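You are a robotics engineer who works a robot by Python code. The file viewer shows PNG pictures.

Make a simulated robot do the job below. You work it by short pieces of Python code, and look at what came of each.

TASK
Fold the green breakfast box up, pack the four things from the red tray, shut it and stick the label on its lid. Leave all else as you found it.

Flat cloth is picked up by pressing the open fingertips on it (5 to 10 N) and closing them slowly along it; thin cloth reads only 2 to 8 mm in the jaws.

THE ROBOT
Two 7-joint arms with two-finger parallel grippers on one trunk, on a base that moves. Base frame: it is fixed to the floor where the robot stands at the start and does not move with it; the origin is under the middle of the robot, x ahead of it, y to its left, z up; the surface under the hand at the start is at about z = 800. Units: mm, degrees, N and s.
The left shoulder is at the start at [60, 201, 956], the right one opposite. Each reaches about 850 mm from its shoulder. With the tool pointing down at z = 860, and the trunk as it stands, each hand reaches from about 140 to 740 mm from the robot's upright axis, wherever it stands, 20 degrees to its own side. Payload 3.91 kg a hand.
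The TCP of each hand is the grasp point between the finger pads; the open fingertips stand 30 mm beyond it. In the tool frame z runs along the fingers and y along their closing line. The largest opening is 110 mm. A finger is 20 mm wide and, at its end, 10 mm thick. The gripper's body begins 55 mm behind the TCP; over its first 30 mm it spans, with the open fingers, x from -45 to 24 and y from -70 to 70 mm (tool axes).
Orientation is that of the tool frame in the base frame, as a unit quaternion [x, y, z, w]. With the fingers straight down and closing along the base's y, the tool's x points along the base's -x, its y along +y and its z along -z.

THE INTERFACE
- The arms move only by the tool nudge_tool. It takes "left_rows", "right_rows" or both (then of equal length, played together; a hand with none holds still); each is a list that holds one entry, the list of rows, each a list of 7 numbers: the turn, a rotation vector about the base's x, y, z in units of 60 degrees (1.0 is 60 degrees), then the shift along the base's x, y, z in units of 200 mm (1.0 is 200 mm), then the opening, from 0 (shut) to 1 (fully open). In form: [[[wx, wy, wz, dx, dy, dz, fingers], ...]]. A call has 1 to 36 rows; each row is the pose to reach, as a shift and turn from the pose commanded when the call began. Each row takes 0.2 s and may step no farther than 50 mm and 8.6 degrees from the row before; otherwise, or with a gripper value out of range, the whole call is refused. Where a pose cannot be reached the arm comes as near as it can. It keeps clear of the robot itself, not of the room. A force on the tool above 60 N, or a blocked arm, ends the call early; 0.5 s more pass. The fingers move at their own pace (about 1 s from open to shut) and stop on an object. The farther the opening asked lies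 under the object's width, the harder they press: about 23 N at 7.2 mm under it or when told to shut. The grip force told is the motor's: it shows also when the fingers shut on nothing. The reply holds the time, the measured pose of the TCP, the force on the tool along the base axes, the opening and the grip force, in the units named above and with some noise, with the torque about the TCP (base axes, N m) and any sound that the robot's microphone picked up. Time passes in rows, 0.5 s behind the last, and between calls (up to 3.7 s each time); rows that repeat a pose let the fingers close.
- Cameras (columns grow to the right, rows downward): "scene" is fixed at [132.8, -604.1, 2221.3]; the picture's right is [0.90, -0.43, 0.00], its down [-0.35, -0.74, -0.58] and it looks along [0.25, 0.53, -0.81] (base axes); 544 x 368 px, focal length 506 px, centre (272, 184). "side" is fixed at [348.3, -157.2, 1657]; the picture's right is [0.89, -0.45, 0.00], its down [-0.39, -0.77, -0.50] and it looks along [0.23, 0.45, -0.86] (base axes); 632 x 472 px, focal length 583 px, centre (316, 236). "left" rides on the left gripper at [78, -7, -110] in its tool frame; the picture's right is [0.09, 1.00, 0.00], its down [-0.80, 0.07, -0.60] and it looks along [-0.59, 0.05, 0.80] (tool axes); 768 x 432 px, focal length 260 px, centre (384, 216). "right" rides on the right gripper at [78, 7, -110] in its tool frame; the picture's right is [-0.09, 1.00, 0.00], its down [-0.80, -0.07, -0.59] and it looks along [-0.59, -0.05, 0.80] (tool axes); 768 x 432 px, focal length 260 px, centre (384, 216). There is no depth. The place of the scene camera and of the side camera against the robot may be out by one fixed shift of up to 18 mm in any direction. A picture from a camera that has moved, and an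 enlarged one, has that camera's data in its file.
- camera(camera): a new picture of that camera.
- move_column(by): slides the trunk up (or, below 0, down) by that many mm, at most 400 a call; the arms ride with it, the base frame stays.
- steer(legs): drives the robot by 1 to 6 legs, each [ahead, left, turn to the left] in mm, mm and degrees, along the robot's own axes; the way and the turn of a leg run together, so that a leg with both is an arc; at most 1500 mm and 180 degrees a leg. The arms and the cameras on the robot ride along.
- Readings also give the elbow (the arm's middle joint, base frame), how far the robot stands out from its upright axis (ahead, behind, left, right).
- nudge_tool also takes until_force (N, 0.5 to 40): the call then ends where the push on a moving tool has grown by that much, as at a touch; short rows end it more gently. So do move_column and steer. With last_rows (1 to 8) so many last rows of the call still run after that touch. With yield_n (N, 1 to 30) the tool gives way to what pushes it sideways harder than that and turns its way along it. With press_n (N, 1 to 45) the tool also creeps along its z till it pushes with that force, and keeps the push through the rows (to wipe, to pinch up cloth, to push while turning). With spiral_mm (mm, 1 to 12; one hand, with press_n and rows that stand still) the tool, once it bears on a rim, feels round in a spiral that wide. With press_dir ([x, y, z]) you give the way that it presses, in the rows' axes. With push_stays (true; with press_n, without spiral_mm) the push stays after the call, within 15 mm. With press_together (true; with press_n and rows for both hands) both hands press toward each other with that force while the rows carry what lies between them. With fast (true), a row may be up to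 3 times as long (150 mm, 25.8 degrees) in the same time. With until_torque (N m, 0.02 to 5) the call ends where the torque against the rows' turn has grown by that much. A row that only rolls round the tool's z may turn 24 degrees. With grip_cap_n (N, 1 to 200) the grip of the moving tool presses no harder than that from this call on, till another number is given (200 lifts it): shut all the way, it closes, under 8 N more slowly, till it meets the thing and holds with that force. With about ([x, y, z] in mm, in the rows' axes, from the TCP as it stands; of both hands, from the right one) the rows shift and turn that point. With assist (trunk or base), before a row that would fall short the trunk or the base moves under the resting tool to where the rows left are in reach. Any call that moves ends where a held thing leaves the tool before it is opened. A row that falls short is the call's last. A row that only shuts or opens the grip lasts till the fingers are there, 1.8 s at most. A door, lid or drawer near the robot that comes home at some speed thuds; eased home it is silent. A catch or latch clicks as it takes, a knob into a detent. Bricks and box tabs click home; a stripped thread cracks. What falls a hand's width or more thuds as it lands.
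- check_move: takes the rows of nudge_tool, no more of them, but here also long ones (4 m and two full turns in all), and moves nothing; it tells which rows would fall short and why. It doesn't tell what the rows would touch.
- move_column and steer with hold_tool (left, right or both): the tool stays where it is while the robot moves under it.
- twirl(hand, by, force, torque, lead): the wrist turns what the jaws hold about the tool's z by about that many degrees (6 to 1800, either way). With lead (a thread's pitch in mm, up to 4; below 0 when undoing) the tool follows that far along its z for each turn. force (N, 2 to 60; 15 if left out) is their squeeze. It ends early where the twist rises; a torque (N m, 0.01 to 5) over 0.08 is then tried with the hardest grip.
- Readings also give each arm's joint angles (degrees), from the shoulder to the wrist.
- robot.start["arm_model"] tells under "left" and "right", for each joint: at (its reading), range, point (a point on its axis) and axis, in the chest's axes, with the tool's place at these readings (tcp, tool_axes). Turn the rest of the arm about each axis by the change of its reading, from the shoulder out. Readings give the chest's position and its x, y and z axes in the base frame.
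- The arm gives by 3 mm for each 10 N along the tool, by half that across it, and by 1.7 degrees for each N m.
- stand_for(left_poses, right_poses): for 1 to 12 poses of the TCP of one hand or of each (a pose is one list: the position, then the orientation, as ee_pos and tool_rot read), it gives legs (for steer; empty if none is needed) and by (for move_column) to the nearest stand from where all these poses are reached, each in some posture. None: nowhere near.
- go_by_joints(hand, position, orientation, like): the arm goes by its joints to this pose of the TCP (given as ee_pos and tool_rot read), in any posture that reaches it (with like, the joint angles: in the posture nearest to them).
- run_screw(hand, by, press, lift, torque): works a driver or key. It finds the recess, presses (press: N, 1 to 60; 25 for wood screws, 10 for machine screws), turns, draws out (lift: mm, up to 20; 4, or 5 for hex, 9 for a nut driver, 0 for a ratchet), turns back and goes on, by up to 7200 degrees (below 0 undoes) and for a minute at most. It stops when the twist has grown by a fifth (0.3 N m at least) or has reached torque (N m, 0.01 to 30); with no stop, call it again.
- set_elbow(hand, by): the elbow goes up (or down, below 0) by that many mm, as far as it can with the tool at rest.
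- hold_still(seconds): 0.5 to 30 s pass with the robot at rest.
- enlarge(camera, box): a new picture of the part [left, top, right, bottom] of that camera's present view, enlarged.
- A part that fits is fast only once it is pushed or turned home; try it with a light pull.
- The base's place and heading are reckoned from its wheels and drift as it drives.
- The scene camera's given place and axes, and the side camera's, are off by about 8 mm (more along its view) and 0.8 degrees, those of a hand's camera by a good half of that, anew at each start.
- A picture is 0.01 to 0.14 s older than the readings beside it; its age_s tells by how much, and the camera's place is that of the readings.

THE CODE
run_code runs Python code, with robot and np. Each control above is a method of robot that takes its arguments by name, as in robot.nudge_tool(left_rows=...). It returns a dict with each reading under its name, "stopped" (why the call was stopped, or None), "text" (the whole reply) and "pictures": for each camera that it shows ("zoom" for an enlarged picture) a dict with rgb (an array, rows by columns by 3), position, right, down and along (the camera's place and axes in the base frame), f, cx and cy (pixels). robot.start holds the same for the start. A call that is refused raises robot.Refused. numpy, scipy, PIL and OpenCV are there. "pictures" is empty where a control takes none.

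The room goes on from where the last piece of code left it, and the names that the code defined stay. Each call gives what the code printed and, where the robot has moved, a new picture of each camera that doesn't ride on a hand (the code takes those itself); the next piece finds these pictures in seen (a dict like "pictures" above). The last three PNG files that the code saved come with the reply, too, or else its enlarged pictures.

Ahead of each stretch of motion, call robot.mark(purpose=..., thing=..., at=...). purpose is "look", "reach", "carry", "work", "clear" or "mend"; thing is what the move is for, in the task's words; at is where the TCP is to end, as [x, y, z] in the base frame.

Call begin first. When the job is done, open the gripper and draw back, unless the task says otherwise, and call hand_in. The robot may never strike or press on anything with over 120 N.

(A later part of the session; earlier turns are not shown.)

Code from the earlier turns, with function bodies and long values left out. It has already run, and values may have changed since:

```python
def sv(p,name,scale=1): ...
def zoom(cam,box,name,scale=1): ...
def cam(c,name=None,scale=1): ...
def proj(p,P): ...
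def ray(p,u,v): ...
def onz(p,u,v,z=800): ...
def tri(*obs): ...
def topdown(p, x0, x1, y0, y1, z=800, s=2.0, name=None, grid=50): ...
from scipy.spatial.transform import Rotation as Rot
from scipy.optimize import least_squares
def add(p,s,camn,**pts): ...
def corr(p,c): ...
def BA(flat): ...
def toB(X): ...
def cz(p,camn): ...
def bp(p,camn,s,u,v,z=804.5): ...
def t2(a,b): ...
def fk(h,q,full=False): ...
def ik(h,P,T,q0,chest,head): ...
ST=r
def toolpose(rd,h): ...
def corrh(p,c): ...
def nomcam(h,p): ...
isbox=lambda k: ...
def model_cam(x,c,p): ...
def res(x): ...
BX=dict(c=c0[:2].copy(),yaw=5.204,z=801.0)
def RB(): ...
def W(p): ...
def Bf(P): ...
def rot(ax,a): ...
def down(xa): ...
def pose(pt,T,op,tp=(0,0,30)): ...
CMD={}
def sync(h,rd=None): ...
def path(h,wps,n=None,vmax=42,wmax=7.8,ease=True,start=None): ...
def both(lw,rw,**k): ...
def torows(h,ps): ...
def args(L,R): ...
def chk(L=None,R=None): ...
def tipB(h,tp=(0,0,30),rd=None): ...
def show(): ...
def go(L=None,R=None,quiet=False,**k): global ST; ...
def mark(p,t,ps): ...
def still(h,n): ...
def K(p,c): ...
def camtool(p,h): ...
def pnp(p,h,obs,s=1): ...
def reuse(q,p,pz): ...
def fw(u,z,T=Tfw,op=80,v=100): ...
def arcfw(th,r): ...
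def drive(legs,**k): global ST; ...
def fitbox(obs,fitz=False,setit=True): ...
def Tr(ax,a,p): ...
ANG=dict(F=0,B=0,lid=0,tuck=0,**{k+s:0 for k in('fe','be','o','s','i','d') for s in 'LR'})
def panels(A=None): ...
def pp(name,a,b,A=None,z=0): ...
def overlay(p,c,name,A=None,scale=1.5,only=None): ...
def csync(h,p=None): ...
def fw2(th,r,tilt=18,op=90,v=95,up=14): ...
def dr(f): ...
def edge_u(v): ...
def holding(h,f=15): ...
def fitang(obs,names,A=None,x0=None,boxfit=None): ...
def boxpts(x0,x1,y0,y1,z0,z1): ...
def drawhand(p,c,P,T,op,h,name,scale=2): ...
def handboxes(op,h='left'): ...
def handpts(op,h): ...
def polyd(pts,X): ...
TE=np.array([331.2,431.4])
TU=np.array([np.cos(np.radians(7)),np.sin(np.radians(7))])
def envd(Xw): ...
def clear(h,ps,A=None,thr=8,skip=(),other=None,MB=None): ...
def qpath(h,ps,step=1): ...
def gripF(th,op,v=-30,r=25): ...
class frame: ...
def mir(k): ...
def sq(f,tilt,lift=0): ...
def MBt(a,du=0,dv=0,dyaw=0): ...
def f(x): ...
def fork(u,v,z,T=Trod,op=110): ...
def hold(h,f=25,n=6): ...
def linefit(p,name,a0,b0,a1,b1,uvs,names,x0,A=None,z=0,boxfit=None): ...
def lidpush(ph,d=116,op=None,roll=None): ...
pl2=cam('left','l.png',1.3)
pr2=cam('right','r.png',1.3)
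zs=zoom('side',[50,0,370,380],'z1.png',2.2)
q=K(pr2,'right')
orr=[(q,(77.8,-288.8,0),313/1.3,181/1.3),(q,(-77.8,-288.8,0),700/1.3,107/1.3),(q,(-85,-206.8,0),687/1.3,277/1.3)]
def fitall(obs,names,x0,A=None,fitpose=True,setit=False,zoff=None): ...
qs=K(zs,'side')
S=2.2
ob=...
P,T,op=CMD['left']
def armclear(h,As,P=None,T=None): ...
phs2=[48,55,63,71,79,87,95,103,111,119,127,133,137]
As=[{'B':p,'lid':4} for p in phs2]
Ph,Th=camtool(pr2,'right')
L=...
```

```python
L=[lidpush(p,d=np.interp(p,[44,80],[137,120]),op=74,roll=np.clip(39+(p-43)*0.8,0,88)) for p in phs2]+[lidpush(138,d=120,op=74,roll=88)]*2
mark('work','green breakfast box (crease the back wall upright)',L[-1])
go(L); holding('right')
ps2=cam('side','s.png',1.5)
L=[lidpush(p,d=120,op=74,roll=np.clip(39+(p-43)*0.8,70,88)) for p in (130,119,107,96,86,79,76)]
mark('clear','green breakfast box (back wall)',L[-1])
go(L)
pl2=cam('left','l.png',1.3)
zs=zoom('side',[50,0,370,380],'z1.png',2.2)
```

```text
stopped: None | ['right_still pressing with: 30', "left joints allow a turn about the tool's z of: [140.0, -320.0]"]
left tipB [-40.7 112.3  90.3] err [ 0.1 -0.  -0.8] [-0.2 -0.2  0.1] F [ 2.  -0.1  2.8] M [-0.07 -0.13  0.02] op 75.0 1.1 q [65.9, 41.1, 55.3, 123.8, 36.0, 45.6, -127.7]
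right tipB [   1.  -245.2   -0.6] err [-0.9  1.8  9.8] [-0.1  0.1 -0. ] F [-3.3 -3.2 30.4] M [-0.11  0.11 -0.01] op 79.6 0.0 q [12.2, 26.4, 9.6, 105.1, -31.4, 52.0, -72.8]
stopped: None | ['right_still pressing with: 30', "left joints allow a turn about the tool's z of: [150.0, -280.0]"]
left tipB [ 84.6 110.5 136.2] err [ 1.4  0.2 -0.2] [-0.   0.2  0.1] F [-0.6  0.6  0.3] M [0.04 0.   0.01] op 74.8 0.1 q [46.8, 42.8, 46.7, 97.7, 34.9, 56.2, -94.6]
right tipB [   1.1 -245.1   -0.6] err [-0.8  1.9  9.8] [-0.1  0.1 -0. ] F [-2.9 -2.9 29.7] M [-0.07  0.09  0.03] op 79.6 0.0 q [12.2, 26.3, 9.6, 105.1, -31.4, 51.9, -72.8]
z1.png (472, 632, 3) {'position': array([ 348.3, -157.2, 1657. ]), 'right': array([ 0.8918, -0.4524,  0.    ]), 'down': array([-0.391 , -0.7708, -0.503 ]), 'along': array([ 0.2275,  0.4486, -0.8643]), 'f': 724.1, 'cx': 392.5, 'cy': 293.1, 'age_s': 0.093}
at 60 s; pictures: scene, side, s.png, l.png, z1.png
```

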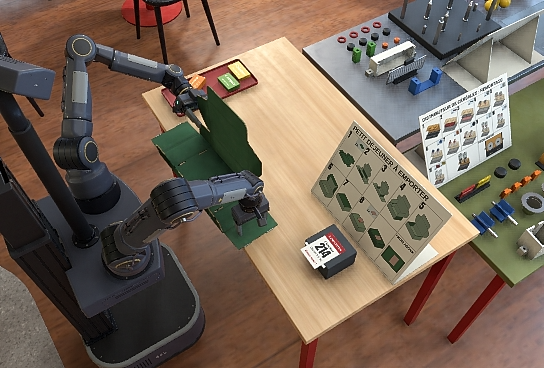

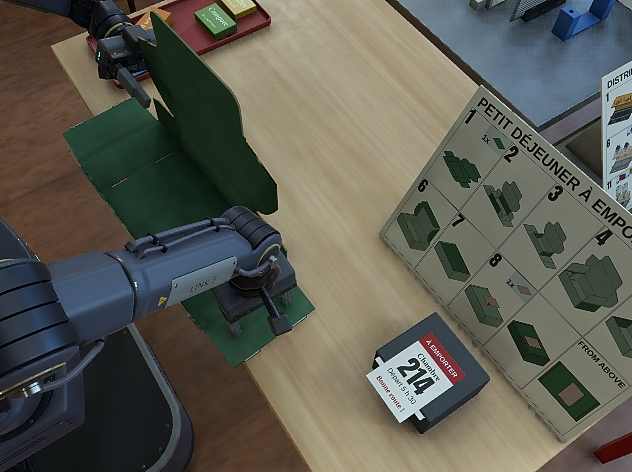

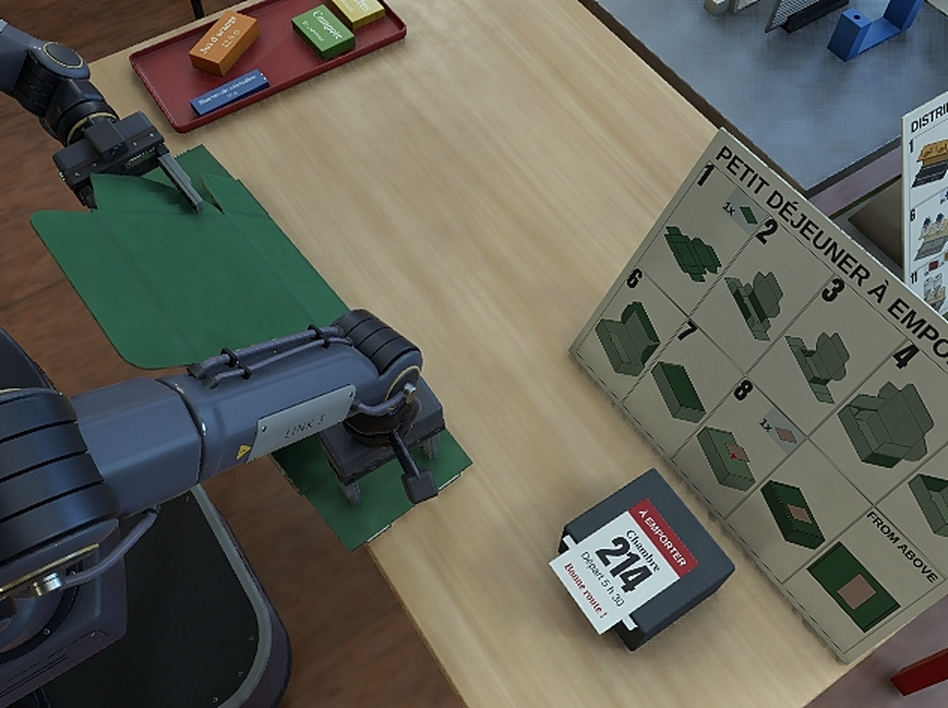

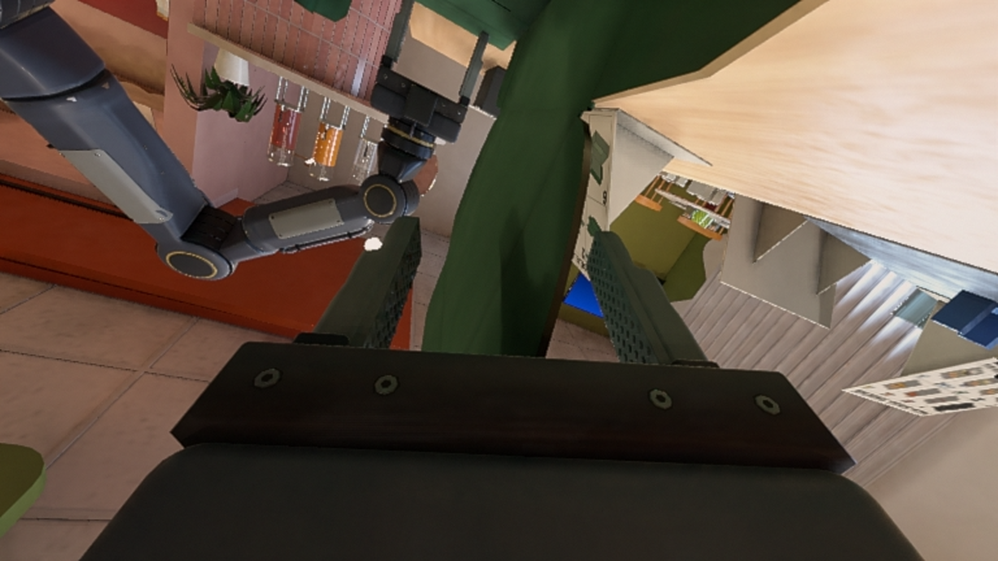

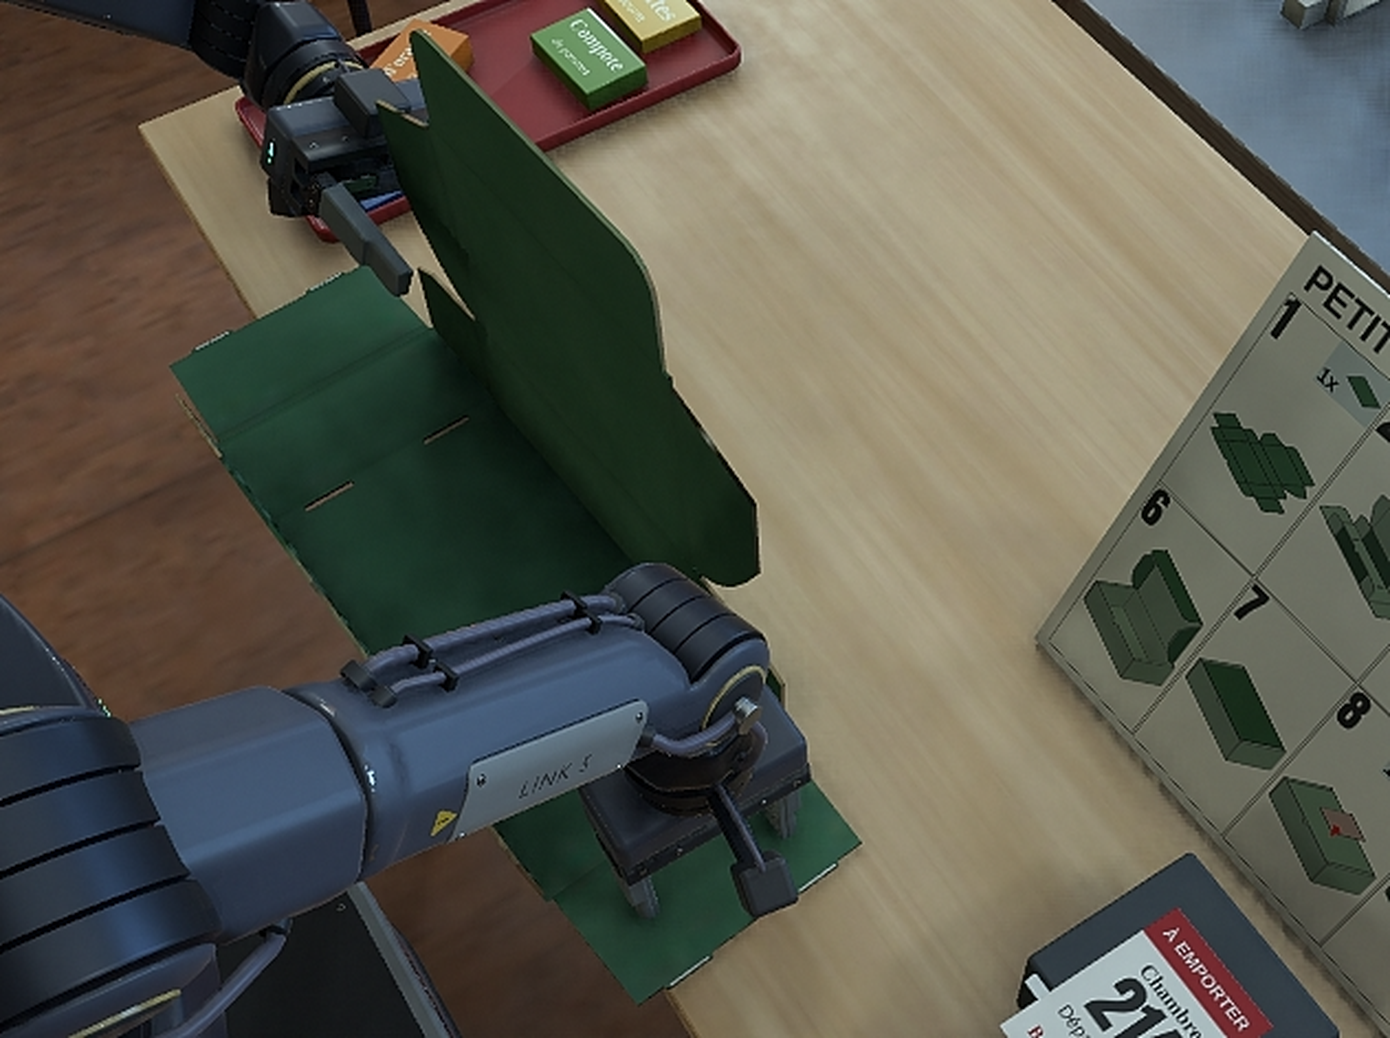

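```python
qs=K(zs,'side'); S=2.2; ql=K(pl2,'left')
ob=[(qs,n,a,b,u/S,v/S) for n,a,b,u,v in [('iL',-77.8,288.8,170,366),('iR',77.8,-288.8,861,843),('iR',-77.8,-288.8,638,1003),('base',62,121.6,468,419),('base',-62,121.6,305,508),('lid',164.5,-118,702,578),('lid',326.7,-118,669,377),('dR',295,-185.5,752,505),('lid',164.5,118,473,320),('lid',326.7,118,424,126),('dL',295,185.5,377,103),('beL',143.6,204.8,418,270)]]
x=fitall(ob,['B','lid','dL'],[88,0,0])
ob2=[(ql,'lid',164.5,118,582/1.3,117/1.3),(ql,'beL',156,179.7,706/1.3,71/1.3)]
x=fitall(ob+ob2,['B','lid','dL'],[88,0,0])
ANG.update(B=x[3],lid=x[4]); overlay(zs,'side','a.png',scale=2.2); overlay(pl2,'left','b.png',scale=1.3)
```

```text
pose [364.9 438.8  12.1] {'B': 86.9, 'lid': 1.4, 'dL': 0.7} res [-0.4, 0.4, 0.6, 0.1, 0.9, 1.5, 0.4, -0.7, 0.3, 1.2, -4.4, -5.2, 0.1, 2.2, 0.3, 1.2, 2.8, 1.9, 0.5, -2.3, -0.2, -0.5, -0.7, -0.5]
pose [365.8 437.2  12. ] {'B': 87.3, 'lid': 1.0, 'dL': 1.4} res [0.8, 0.6, 1.3, 1.4, 1.3, 2.6, 1.6, -0.2, 1.3, 1.6, -3.8, -4.0, 0.8, 3.5, 0.9, 2.8, 3.7, 2.6, 1.4, -1.5, 0.2, 0.5, 0.4, 0.1, 2.3, -3.8, 2.2, -4.3]
at 60 s; pictures: a.png, b.png
```

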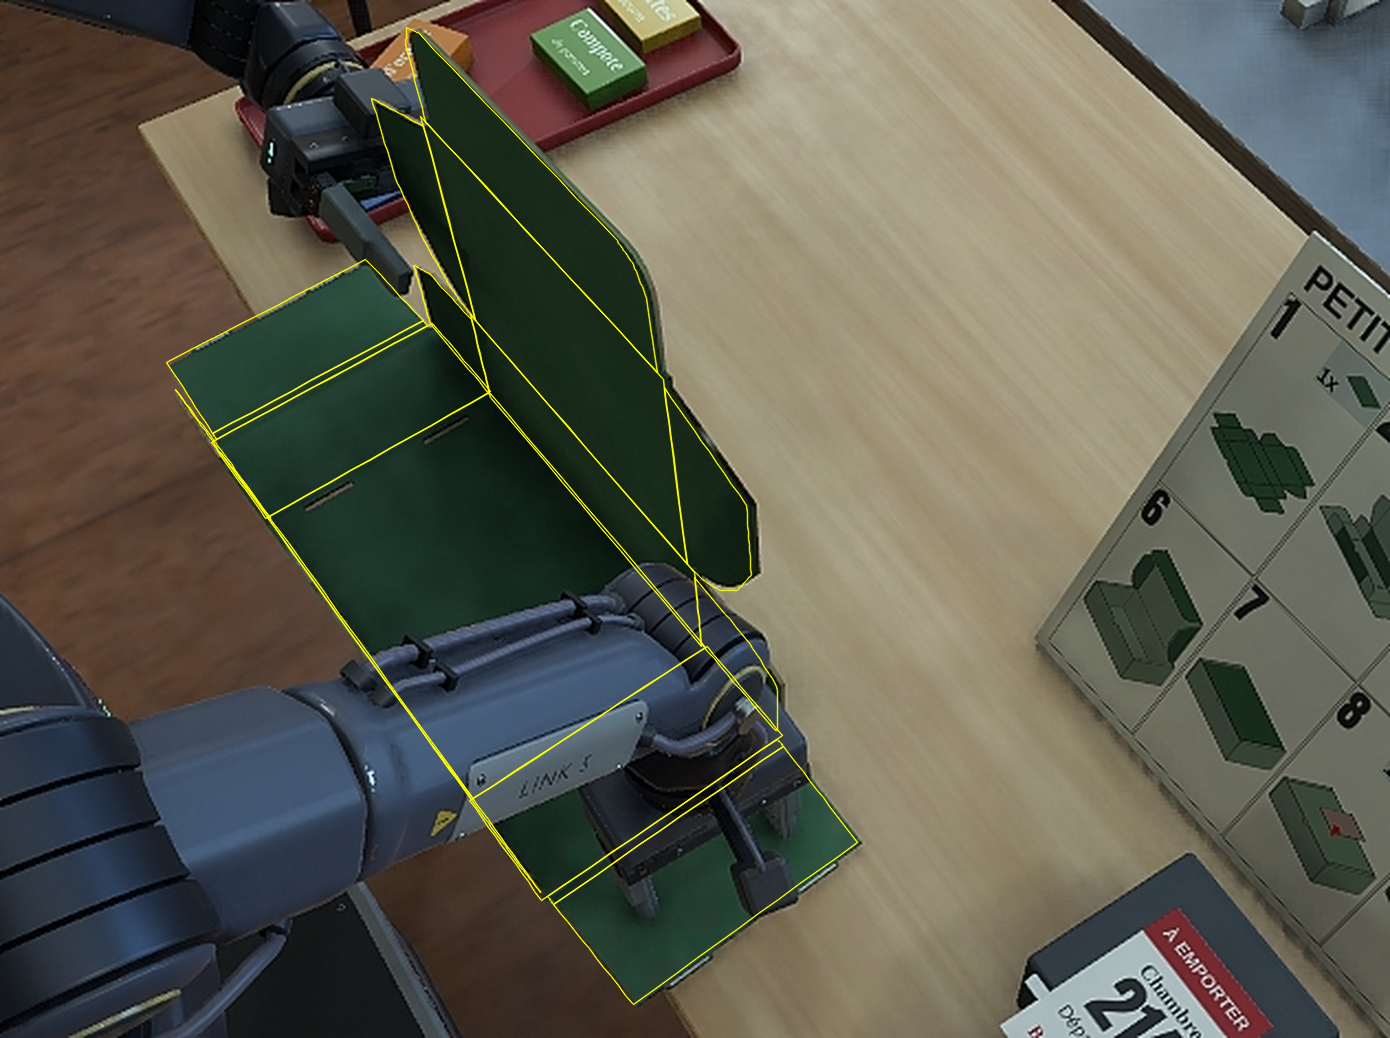

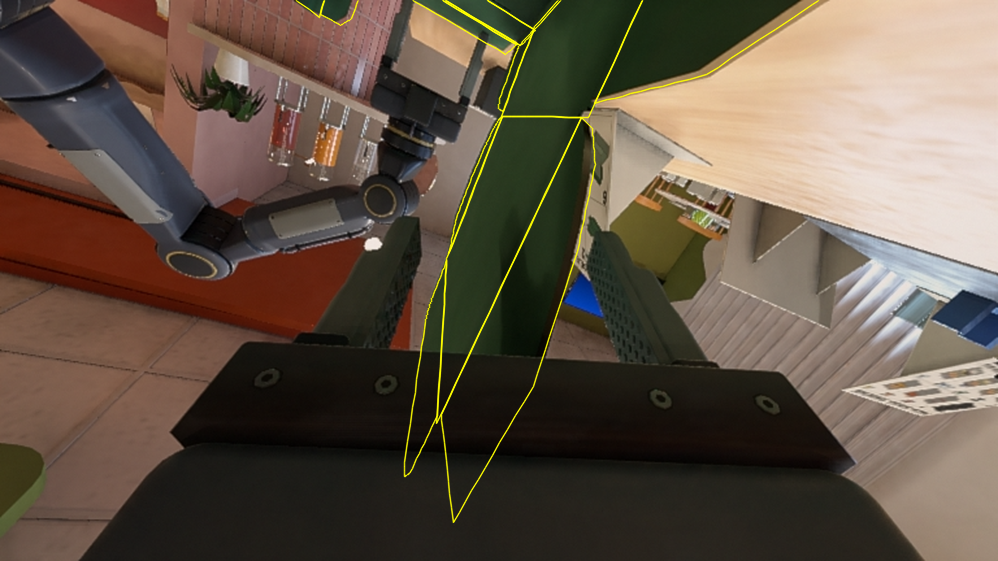

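```python
ANG.update(B=87,lid=1); BX.update(c=np.array([363.5,440.0]),yaw=12.0)
csync('left',pl2)
TIPC=np.array([[x,y,30.] for x in(-10,10) for y in(-8,8)])
def Tside(g,beta,yaw=0): return rot('z',yaw)@rot('x',-g*beta)@down(180)
def push(name,a,b,A,T,gap=0,op=0,C=TIPC):
    "tip against the outer face of a panel, its middle over the panel point (a,b)"
    M=panels(A)[name][0]; n=-M[:3,2]; X=(M@np.array([a,b,-2.6,1.]))[:3]
    d=(C-C.mean(0))@T.T@n
    return pose(X+n*(gap-d.min()),T,op,C.mean(0))
def earposes(kind,s,es,beta=58,rad=60,gap=0):
    g=1 if s=='L' else -1; a=(84+38)*(1 if kind=='be' else -1)
    return [push(kind+s,a,g*(125+rad),{kind+s:e},Tside(g,beta),gap) for e in es]
ES=[8,20,34,48,62,76,90,103,115,125,132]
Tr_=Tside(1,58)
P0,T0,_=CMD['left']
app=path('left',[(P0+RB()@[2,70,0],T0,74),pose([95,232,110],Tside(1,70)@rot('z',40),30),pose([106,222,58],Tside(1,60)@rot('z',5),0),earposes('be','L',[0],gap=6)[0]])
B1=earposes('be','L',ES)
clear('left',app,thr=10); clear('left',B1,A=[{'beL':e} for e in ES],thr=8)
mid=path('left',[pose([16,135,40],Tr_,0),pose([-10,205,42],Tr_,0),pose([-70,228,42],Tr_,0),pose([-108,212,40],Tr_,0),earposes('fe','L',[0],gap=6)[0]],start=B1[-1])
F1=earposes('fe','L',ES)
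clear('left',mid[2:],A={'beL':87},thr=10); clear('left',F1,A=[{'beL':87,'feL':e} for e in ES],thr=8)
print(len(app),len(mid)); chk(app+B1); chk(app[::3]+B1[::3]+mid+F1)
```

```text
left near: {'tip+/beL': (5.8, 11), 'tip-/beL': (5.2, 11), 'fin+/beL': (5.8, 11), 'fin-/beL': (5.0, 11)}
left near: {'tip+/beL': (0.9, 0), 'tip-/beL': (0.0, 0), 'fin+/beL': (4.2, 0), 'fin-/beL': (1.7, 0), 'sb/dL': (6.5, 10)}
left near: {'tip-/feL': (4.7, 4), 'tip+/feL': (5.6, 4), 'fin+/feL': (5.6, 4), 'fin-/feL': (4.4, 4)}
left near: {'tip+/feL': (1.2, 0), 'tip-/feL': (0.0, 0), 'fin+/feL': (4.1, 0), 'fin-/feL': (1.0, 0)}
12 7
every row is in reach
every row is in reach
at 60 s; pictures: scene, side
```

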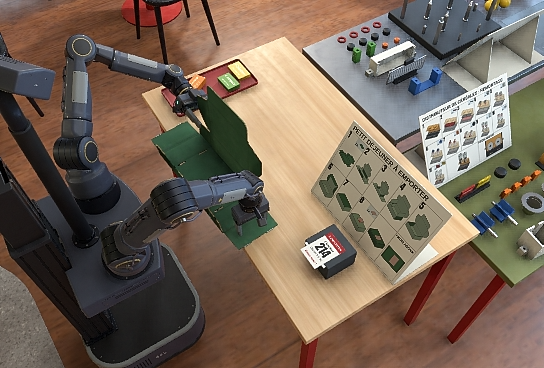

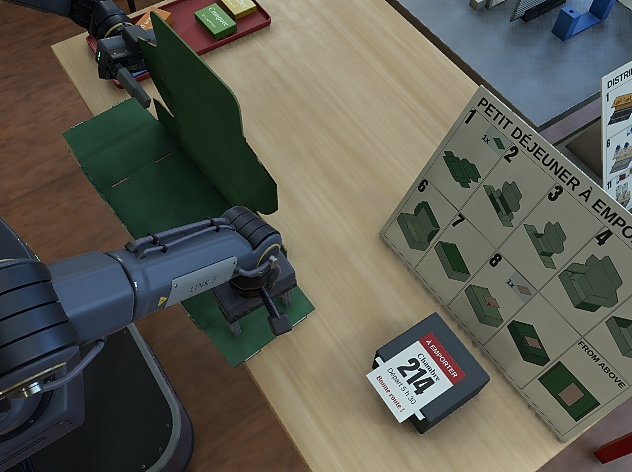

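```python
ES=[8,20,34,48,62,76,90,103,115,126,134,135]
B1=earposes('be','L',ES)
mark('reach','green breakfast box (left back ear)',app[-1]); go(app,quiet=True); holding('right')
mark('work','green breakfast box (fold the left back ear in)',B1[-1]); go(B1)
pl2=cam('left','l.png',1.3)
mid=path('left',[pose([18,130,40],Tr_,0),pose([-10,205,42],Tr_,0),pose([-70,228,42],Tr_,0),pose([-108,212,40],Tr_,0),earposes('fe','L',[0],gap=6)[0]],vmax=36)
mark('reach','green breakfast box (left front ear)',mid[-1]); go(mid)
pl3=cam('left','l2.png',1.3)
zs=zoom('side',[50,60,290,260],'z1.png',2)
```

```text
stopped: None | ['right_still pressing with: 30', "left joints allow a turn about the tool's z of: [220.0, -220.0]"]
left tipB [37.1 90.1 40.3] err [ 1.4 -0.3  1. ] [-0.1 -0.  -0.2] F [-0.9  1.2  0.5] M [ 0.    0.01 -0.02] op 0.0 17.2 q [29.7, 36.2, 26.5, 108.8, 33.8, 44.0, -29.7]
right tipB [   0.6 -245.    -0.6] err [-0.8  1.9  9.8] [-0.2  0.  -0. ] F [-2.8 -2.6 29.6] M [-0.08  0.12  0.1 ] op 79.6 0.0 q [12.2, 26.3, 9.6, 105.1, -31.4, 52.0, -72.9]
stopped: None | ['right_still pressing with: 30', "left joints allow a turn about the tool's z of: [230.0, -230.0]"]
left tipB [-103.9  182.9   34.3] err [ 1.2 -2.1 -0.7] [-0.1 -0.  -0. ] F [-0.2 -0.1 -0.5] M [0.   0.   0.01] op 0.0 18.2 q [52.1, 18.2, 22.9, 131.1, 35.1, 53.8, -52.0]
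right tipB [   0.6 -245.    -0.6] err [-0.8  1.9  9.8] [-0.2  0.  -0. ] F [-1.6 -3.6 30.3] M [-0.05  0.15  0.08] op 80.0 0.1 q [12.2, 26.4, 9.6, 105.1, -31.4, 52.0, -72.9]
z1.png (472, 632, 3) {'position': array([ 348.3, -157.2, 1657. ]), 'right': array([ 0.8918, -0.4524,  0.    ]), 'down': array([-0.391 , -0.7708, -0.503 ]), 'along': array([ 0.2275,  0.4486, -0.8643]), 'f': 1375.8, 'cx': 660.6, 'cy': 415.4, 'age_s': 0.079}
at 68 s; pictures: scene, side, l.png, l2.png, z1.png
```

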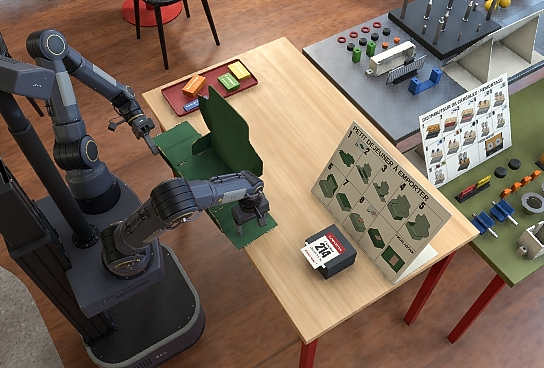

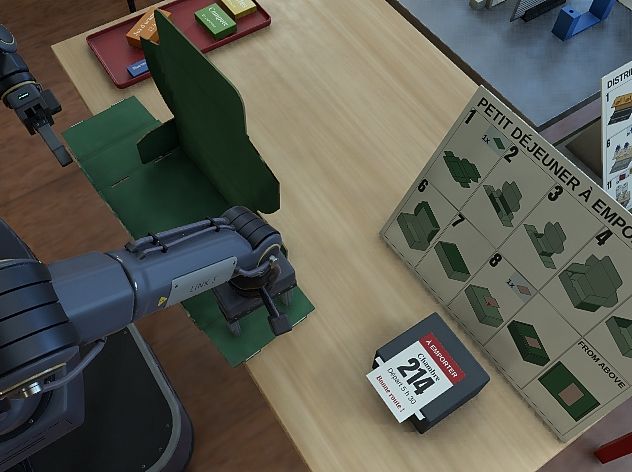

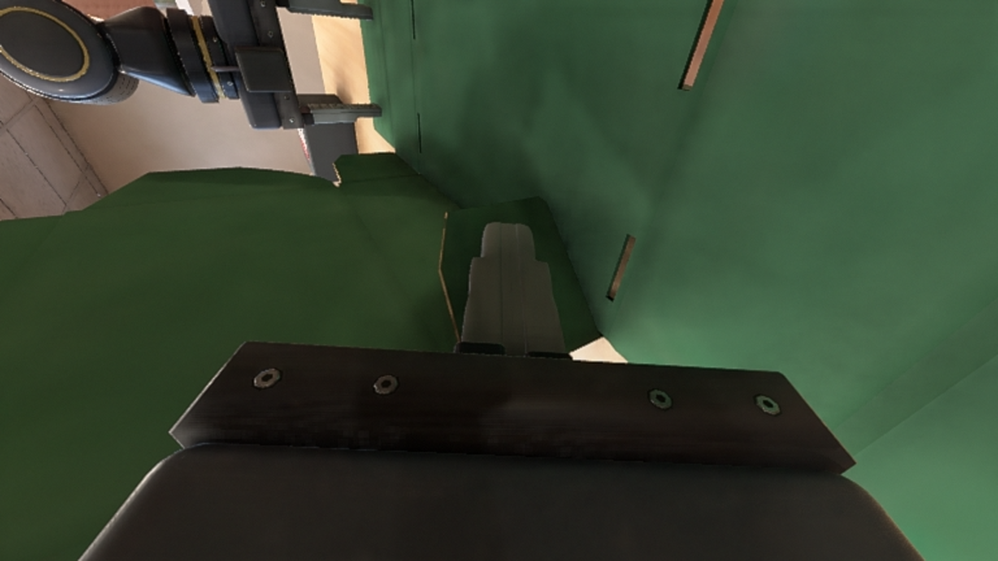

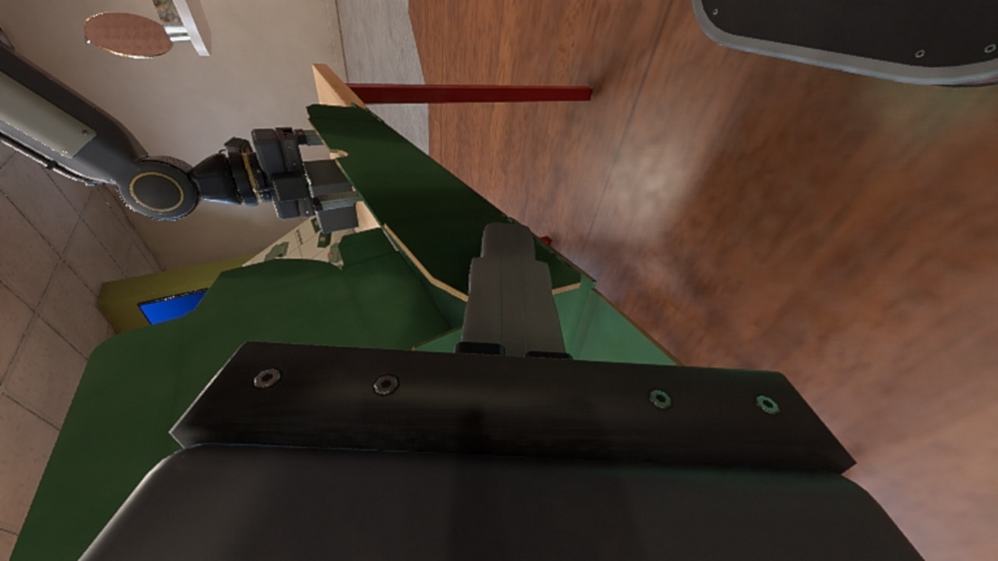

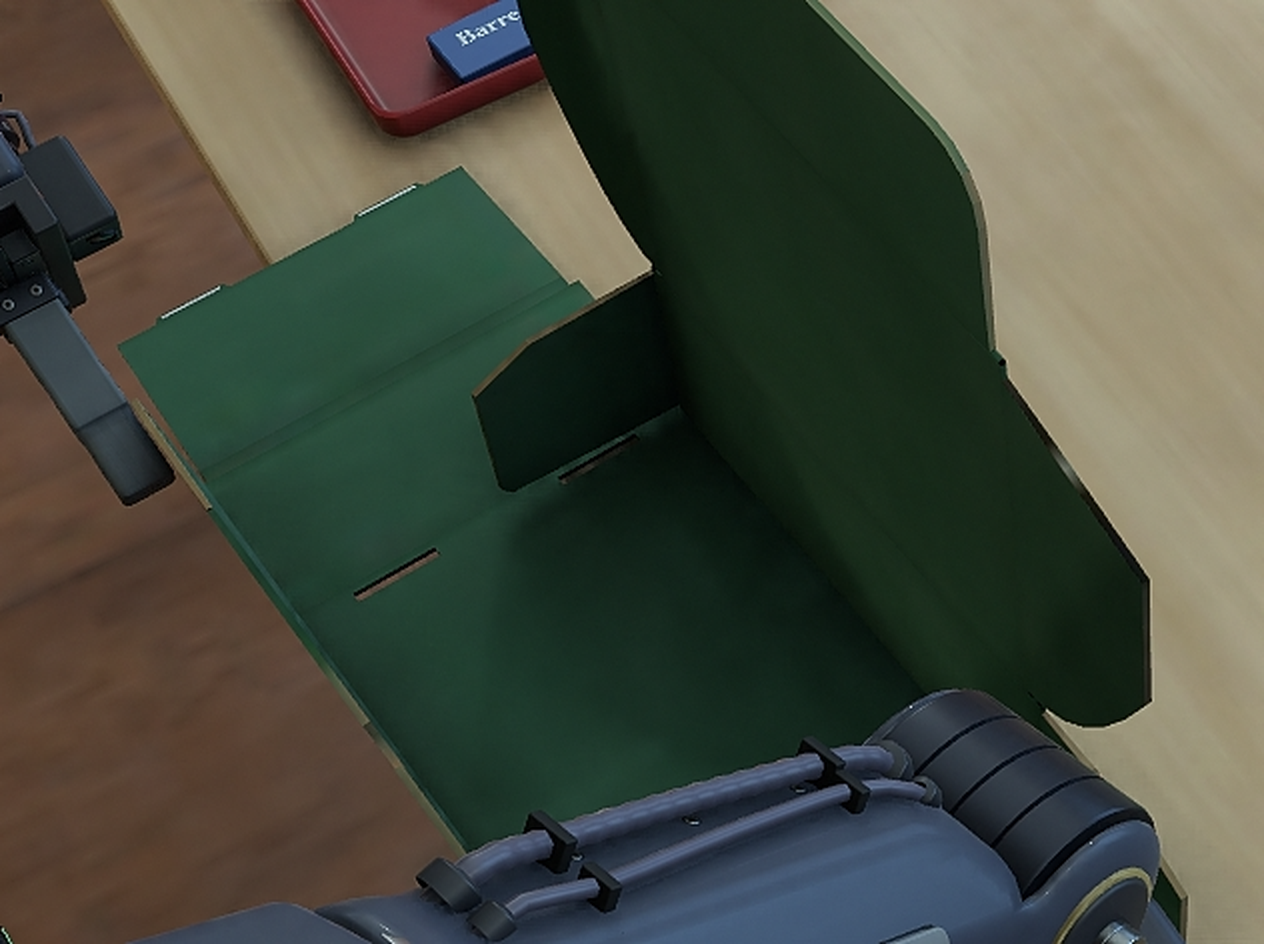

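```python
qs=K(zs,'side'); S=2
ob=[(qs,n,a,b,u/S,v/S) for n,a,b,u,v in [('iL',-77.8,288.8,118,347),('iL',77.8,288.8,462,166),('base',27.1,121.6,560,481),('base',-62,121.6,355,597),('base',-27.1,121.6,438,551),('lid',326.7,-118,1003,363),('dR',295,-185.5,1147,580),('lid',164.5,118,657,270),('beL',143.6,204.8,476,396),('beL',156,179.7,531,343),('beL',87,201,513,492),('F',-161.7,125.3,212,509)]]
x=fitall(ob,['B','lid','beL','F'],[88,0,88,85])
```

```text
pose [364.7 440.3  12.2] {'B': 85.5, 'lid': 1.0, 'beL': 91.6, 'F': 83.7} res [0.8, 1.0, -0.3, 2.1, 0.2, -0.6, 0.4, -0.2, -0.4, -0.4, 0.4, -0.8, -1.2, -0.2, 1.2, 1.0, 0.0, 0.3, -0.6, -0.2, 0.3, -0.1, -0.6, -0.9]
at 68 s; pictures: none, as the robot has not moved
```

```python
ANG.update(B=85.5,beL=90,F=84)
ES=[8,20,34,48,62,76,90,103,115,125,131,132]
F1=earposes('fe','L',ES)
mark('work','green breakfast box (fold the left front ear in)',F1[-1]); go(F1); holding('right')
ANG['feL']=88
def touch(name,a,b,A,T,op,g,gap=0,h=None):
    "inner finger (the one toward the box) against the outer face of a panel"
    M,pts=panels(A)[name]; n=-M[:3,2]; X=(M@np.array([a,b,-2.6,1.]))[:3]; tp=np.array([0,-g*(op/2+5),30.])
    H=handpts(op,'left'); C=np.concatenate([H[k] for k in('tip+','tip-','fin+','fin-')]); Cb=(C-tp)@T.T+X
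    Xl=(Cb-M[:3,3])@M[:3,:3]; ins=polyd(pts,Xl[:,:2])<3
    d=(Cb[ins]-X)@n
    return pose(X+n*(gap-d.min()),T,op,tp)
def sideplan(s,u0):
    g=1 if s=='L' else -1; out=[];As=[]
    for th in (0,5,13,23,34,45,56,67,78,88):
        A={'o'+s:th}; As.append(A); out.append(touch('i'+s,u0+8*th/90,g*np.interp(th,[0,90],[268,263]),A,Tside(g,np.interp(th,[0,90],[62,46])),0,g))
    for ga in (8,20,32,44,56,68,80,90):
        A={'o'+s:90,'s'+s:ga/2,'i'+s:ga/2}; As.append(A); out.append(touch('i'+s,u0+8,g*np.interp(ga,[0,90],[261,266]),A,Tside(g,np.interp(ga,[0,90],[46,0])),np.interp(ga,[0,68],[0,76]),g))
    return out,As
S1,As1=sideplan('L',-42)
pre=touch('iL',-42,268,{},Tside(1,62),0,1,gap=6)
Lw=[pose([-22,135,42],Tr_,0),pose([-32,230,42],Tr_,0),pose([-44,304,14],Tside(1,60),0),pose([-44,300,-18],Tside(1,62),0),pre]
Rw=[pose([4,-232,16],down(262),84),pose([10,-150,24],down(218),88),pose([20,-72,14],down(182),90),pose([20,-65,3],down(180),90)]
L=path('left',Lw,vmax=36); R=[CMD['right']]*3+path('right',Rw)
clear('left',L[2:],thr=8); clear('right',R[3:],thr=10,other=L[3:]); chk(L,R); print(len(L),len(R))
clear('left',S1,A=As1,thr=8,other=[R[-1]]); clear('right',[R[-1]]*len(As1),A=As1,thr=10)
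for p in S1: print(Bf(p[0]+p[1]@[0,-p[2]/2,30]).round(0),round(p[2]),end=' | ')
```

```text
stopped: None | ['right_still pressing with: 30', "left joints allow a turn about the tool's z of: [230.0, -230.0]"]
left tipB [-37.   91.9  42.7] err [-0.5 -0.9  0.8] [ 0.1 -0.1 -0.1] F [-0.1  1.6  1. ] M [ 0.03  0.01 -0.01] op 0.0 18.2 q [34.9, 28.5, 28.9, 123.7, 40.5, 39.8, -38.4]
right tipB [   0.7 -244.8   -0.6] err [-0.6  2.   9.8] [ 0.1  0.1 -0. ] F [-2.9 -2.5 29.2] M [-0.07  0.14  0.01] op 80.0 0.1 q [12.2, 26.4, 9.6, 105.1, -31.4, 52.0, -72.8]
left near: {'tip-/iL': (7.8, 5), 'sb/table': (-5.7, 7), 'fin-/iL': (6.5, 7)}
right near: {'tip+/table': (5.6, 11), 'tip+/base': (3.0, 11), 'tip-/table': (5.6, 11), 'tip-/base': (3.0, 11), 'tip-/oR': (8.5, 11)}
every row is in reach
10 15
left near: {'tip-/iL': (0.0, 5), 'fin-/iL': (0.0, 1), 'sb/table': (-5.4, 0), 'tip+/iL': (7.2, 9)}
right near: {'tip+/table': (5.6, 0), 'tip+/base': (3.0, 0), 'tip-/table': (5.6, 0), 'tip-/base': (3.0, 0), 'tip-/oR': (8.5, 0)}
[-42. 270. -30.] 0 | [-42. 271. -13.] 0 | [-41. 270.   9.] 0 | [-40. 264.  36.] 0 | [-39. 251.  63.] 0 | [-38. 233.  87.] 0 | [-37. 213. 105.] 0 | [-36. 190. 118.] 0 | [-35. 165. 127.] 0 | [-34. 141. 130.] 0 | [-34. 129. 129.] 9 | [-34. 118. 128.] 22 | [-34. 107. 125.] 36 | [-34.  97. 120.] 49 | [-34.  89. 112.] 63 | [-34.  82. 103.] 76 | [-34.  77.  92.] 76 | [-34.  75.  83.] 76 |
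at 71 s; pictures: scene, side
```

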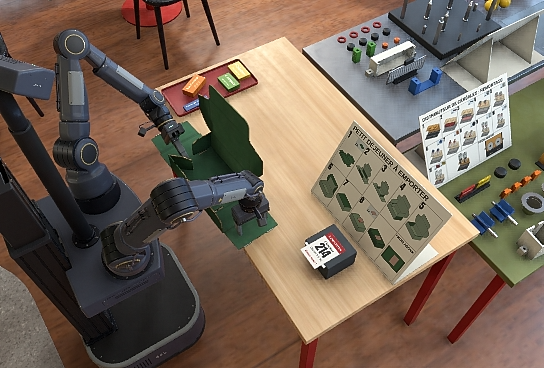

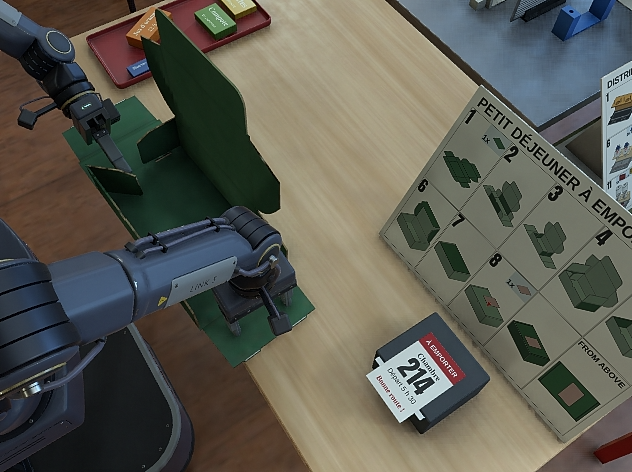

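```python
def sideplan(s,u0,u1):
    g=1 if s=='L' else -1; out=[];As=[]
    for th in (0,5,13,23,34,45,56,67,78,88):
        A={'o'+s:th}; As.append(A); out.append(touch('i'+s,np.interp(th,[0,90],[u0,u1]),g*np.interp(th,[0,90],[269,264]),A,Tside(g,np.interp(th,[0,90],[62,46])),0,g))
    for ga in (8,20,32,44,56,68,80,90):
        A={'o'+s:90,'s'+s:ga*.6,'i'+s:ga*.4}; As.append(A); out.append(touch('i'+s,u1,g*np.interp(ga,[0,90],[264,273]),A,Tside(g,np.interp(ga,[0,90],[46,0])),np.interp(ga,[0,68],[0,72]),g))
    return out,As
S1,As1=sideplan('L',-60,-46)
pre=touch('iL',-60,269,{},Tside(1,62),0,1,gap=6)
Lw=[pose([-22,135,42],Tr_,0),pose([-40,230,42],Tr_,0),pose([-60,306,12],Tside(1,60),0),pose([-60,302,-22],Tside(1,62),0),pre]
L=path('left',Lw,vmax=32); clear('left',L[2:],thr=8); clear('left',S1,A=As1,thr=8,other=[R[-1]])
mark('reach','green breakfast box (left side panel; hold the floor)',L[-1])
go(L,R); hold('right',25)
pl2=cam('left','l.png',1.3); pr2=cam('right','r.png',1.3)
zs=zoom('side',[50,60,290,260],'z1.png',2)
```

```text
left near: {'fin-/iL': (4.7, 8)}
left near: {'tip-/iL': (0.0, 4), 'fin-/iL': (0.0, 0), 'tip+/iL': (7.2, 9)}
stopped: None | ["left joints allow a turn about the tool's z of: [200.0, -270.0]", "right joints allow a turn about the tool's z of: [210.0, -230.0]"]
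left tipB [-58.3 270.6 -33. ] err [ 1.7 -0.7 -0.3] [ 0.1  0.1 -0. ] F [-0.  -0.7  0.5] M [-0.02  0.01  0.  ] op 0.0 18.2 q [58.4, 36.5, 17.1, 111.2, 26.0, 62.7, -56.4]
right tipB [ 16.5 -63.6   0.5] err [-3.4  1.3 -2.5] [ 0.3  0.2 -0.3] F [-0.8 -0.5 -0.6] M [0.01 0.01 0.  ] op 89.9 0.1 q [-22.9, 36.5, -3.7, 102.3, -21.4, 50.2, 30.1]
stopped: None | ['left_mean force: [-0.06, -0.18, -0.01]', 'right_mean force: [-2.85, -2.34, 20.39]', 'right_still pressing with: 25', "right joints allow a turn about the tool's z of: [210.0, -230.0]"]
left tipB [-59.8 271.  -32.9] err [ 0.2 -0.4 -0.2] [ 0.1  0.  -0.1] F [-0.2 -0.9  0.1] M [ 0.    0.   -0.01] op 0.0 17.7 q [58.3, 36.6, 17.0, 111.1, 26.0, 62.6, -56.3]
right tipB [ 17.5 -63.7  -1.4] err [0. 0. 0.] [0. 0. 0.] F [-2.1 -2.7 23.2] M [-0.18  0.11 -0.03] op 89.7 0.1 q [-23.1, 36.9, -3.9, 102.1, -21.7, 50.1, 30.4]
z1.png (472, 632, 3) {'position': array([ 348.3, -157.2, 1657. ]), 'right': array([ 0.8918, -0.4524,  0.    ]), 'down': array([-0.391 , -0.7708, -0.503 ]), 'along': array([ 0.2275,  0.4486, -0.8643]), 'f': 1375.8, 'cx': 660.6, 'cy': 415.4, 'age_s': 0.099}
at 77 s; pictures: scene, side, l.png, r.png, z1.png
```

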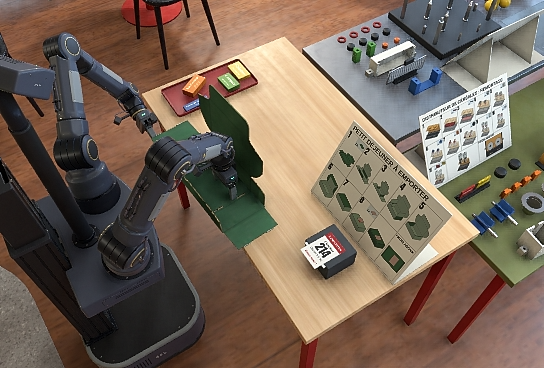

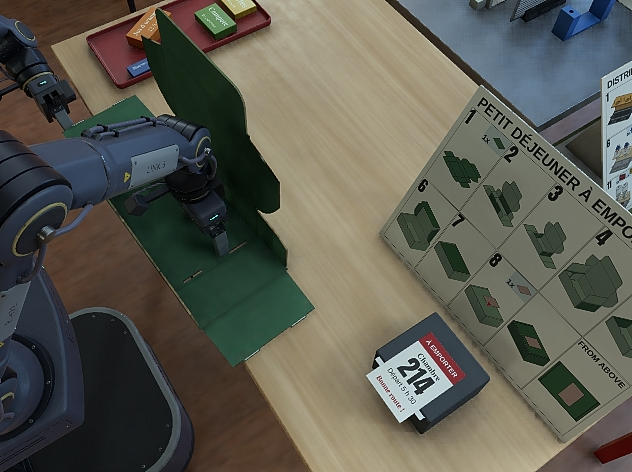

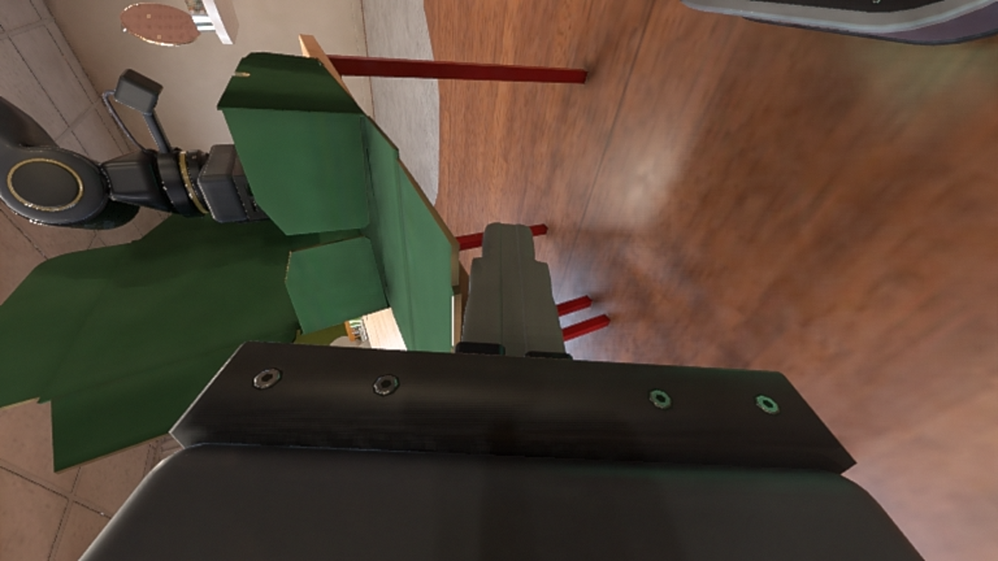

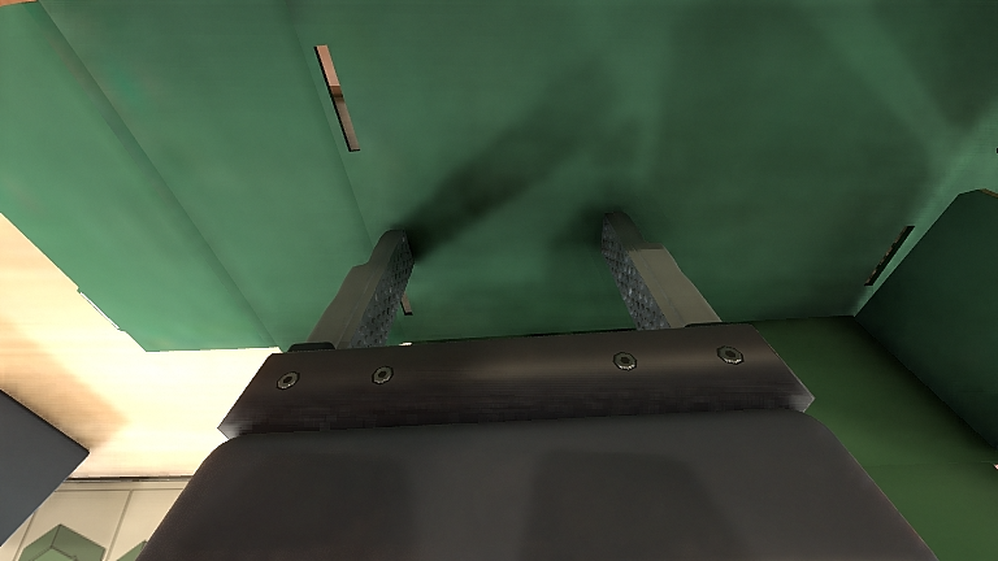

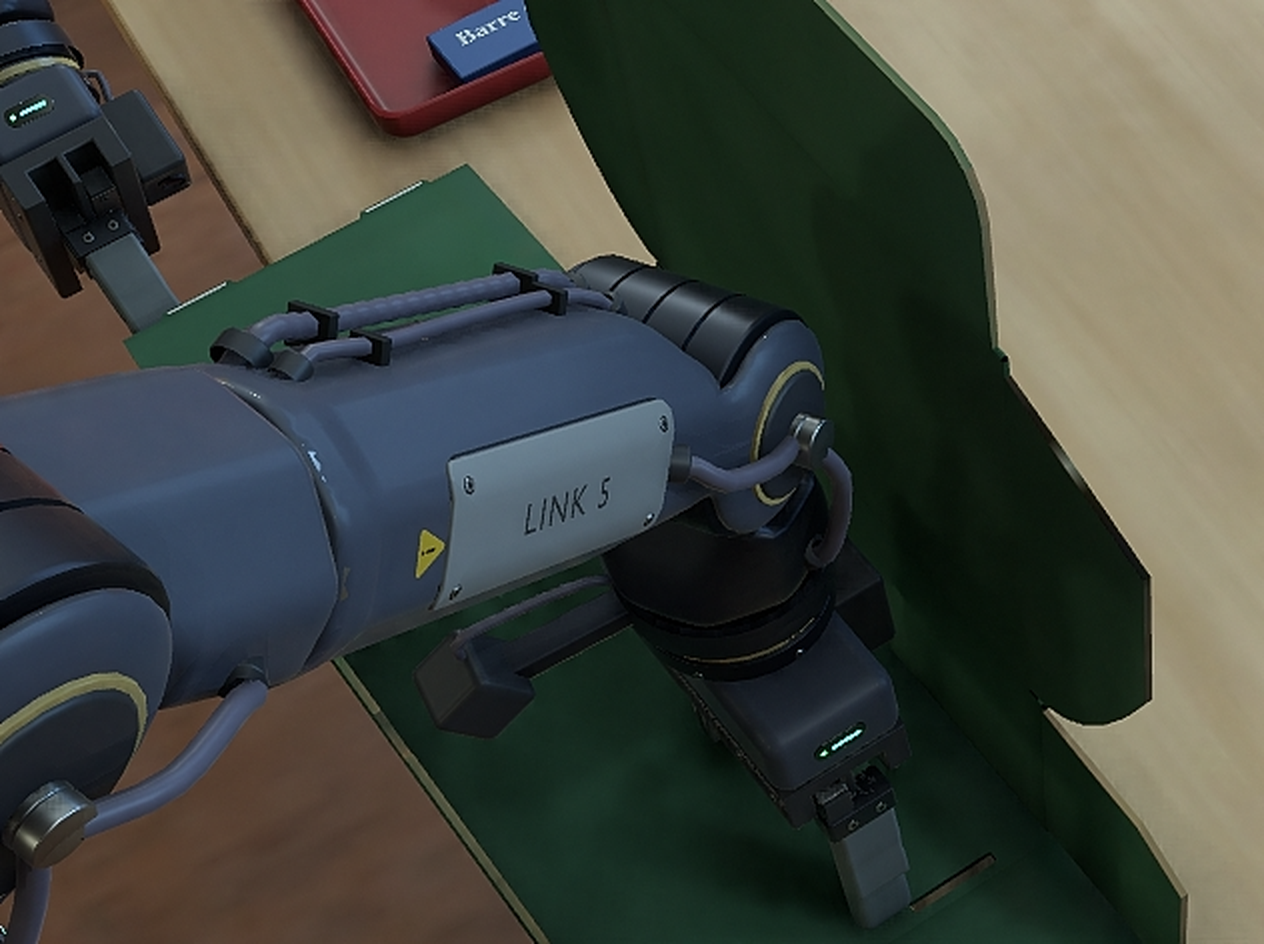

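```python
qr=K(pr2,'right'); ql=K(pl2,'left'); S=1.3
ob=[(qr,n,a,b,u/S,v/S) for n,a,b,u,v in [('base',-62,-123.8,314,46),('base',-62,-119.5,328,45),('base',-27.1,-123.8,349,152),('base',-27.1,-119.5,360,151),('base',62,-119.5,412,315),('base',27.1,121.6,911,226),('base',62,121.6,868,286),('iR',77.8,-288.8,146,351)]]
x=fitall(ob,[],[],setit=True)
ob=[(ql,n,a,b,u/S,v/S,z) for n,a,b,u,v,z in [('feL',-143.6,204.8,287,235,-2.6),('feL',-156,179.7,254,201,-2.6),('feL',-159.5,125,222,110,-2.6),('beL',143.6,204.8,289,252,-2.6),('beL',156,179.7,285,281,-2.6),('iL',-77.8,288.8,451,240,0)]]
x=fitall(ob,['feL','beL','F','B'],[88,90,84,86],fitpose=False)
```

```text
pose [364.6 441.8  11.7] {} res [0.1, 0.1, -1.2, -0.2, 0.5, -0.3, 0.1, -0.2, 0.5, 0.4, 0.3, 0.6, 0.5, 0.7, -0.3, 0.7]
pose [364.6 441.8  11.7] {'feL': 87.5, 'beL': 106.0, 'F': 85.1, 'B': 81.5} res [-0.1, 0.1, 2.5, 0.0, 3.8, -3.0, 0.1, -1.4, 0.7, 1.8, 10.5, 5.1]
at 77 s; pictures: none, as the robot has not moved
```

```python
x=fitall([(qr,'beL',87,201,958/S,194/S),(qr,'beL',91.3,204.8,983/S,190/S),(qr,'lid',164.5,118,994/S,466/S)],['beL','B'],[90,86],fitpose=False)
if 84<x[3]<95:
    csync('left',pl2)
    S1,As1=sideplan('L',-60,-46)
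    mark('work','green breakfast box (raise the left side wall)',S1[11])
    go(S1[:12]+[S1[11]]); holding('right')
    pl2=cam('left','l.png',1.3); pr2=cam('right','r.png',1.3)
    zs=zoom('side',[50,30,290,230],'z1.png',2)
```

```text
pose [364.6 441.8  11.7] {'beL': 91.5, 'B': 84.8} res [2.5, 1.4, -2.0, 1.7, 4.0, 4.3]
stopped: None | ['right_still pressing with: 25', "left joints allow a turn about the tool's z of: [250.0, -170.0]"]
left tipB [-44.9 126.5 125.5] err [ 1.1  1.5 -0.1] [ 0.2  0.1 -0.1] F [-0.3  0.8  0. ] M [ 0.06  0.04 -0.03] op 20.6 0.0 q [26.1, 7.0, 32.2, 116.8, 14.2, 53.9, 2.0]
right tipB [ 16.4 -65.1  -1.4] err [-2.6  1.4  6.8] [-0.  -0.1 -0.3] F [-1.9 -2.9 25.4] M [-0.25  0.11 -0.06] op 89.7 0.1 q [-23.1, 36.9, -4.0, 102.1, -21.7, 50.1, 30.4]
z1.png (472, 632, 3) {'position': array([ 348.3, -157.2, 1657. ]), 'right': array([ 0.8918, -0.4524,  0.    ]), 'down': array([-0.391 , -0.7708, -0.503 ]), 'along': array([ 0.2275,  0.4486, -0.8643]), 'f': 1375.8, 'cx': 660.6, 'cy': 486.2, 'age_s': 0.067}
at 80 s; pictures: scene, side, l.png, r.png, z1.png
```

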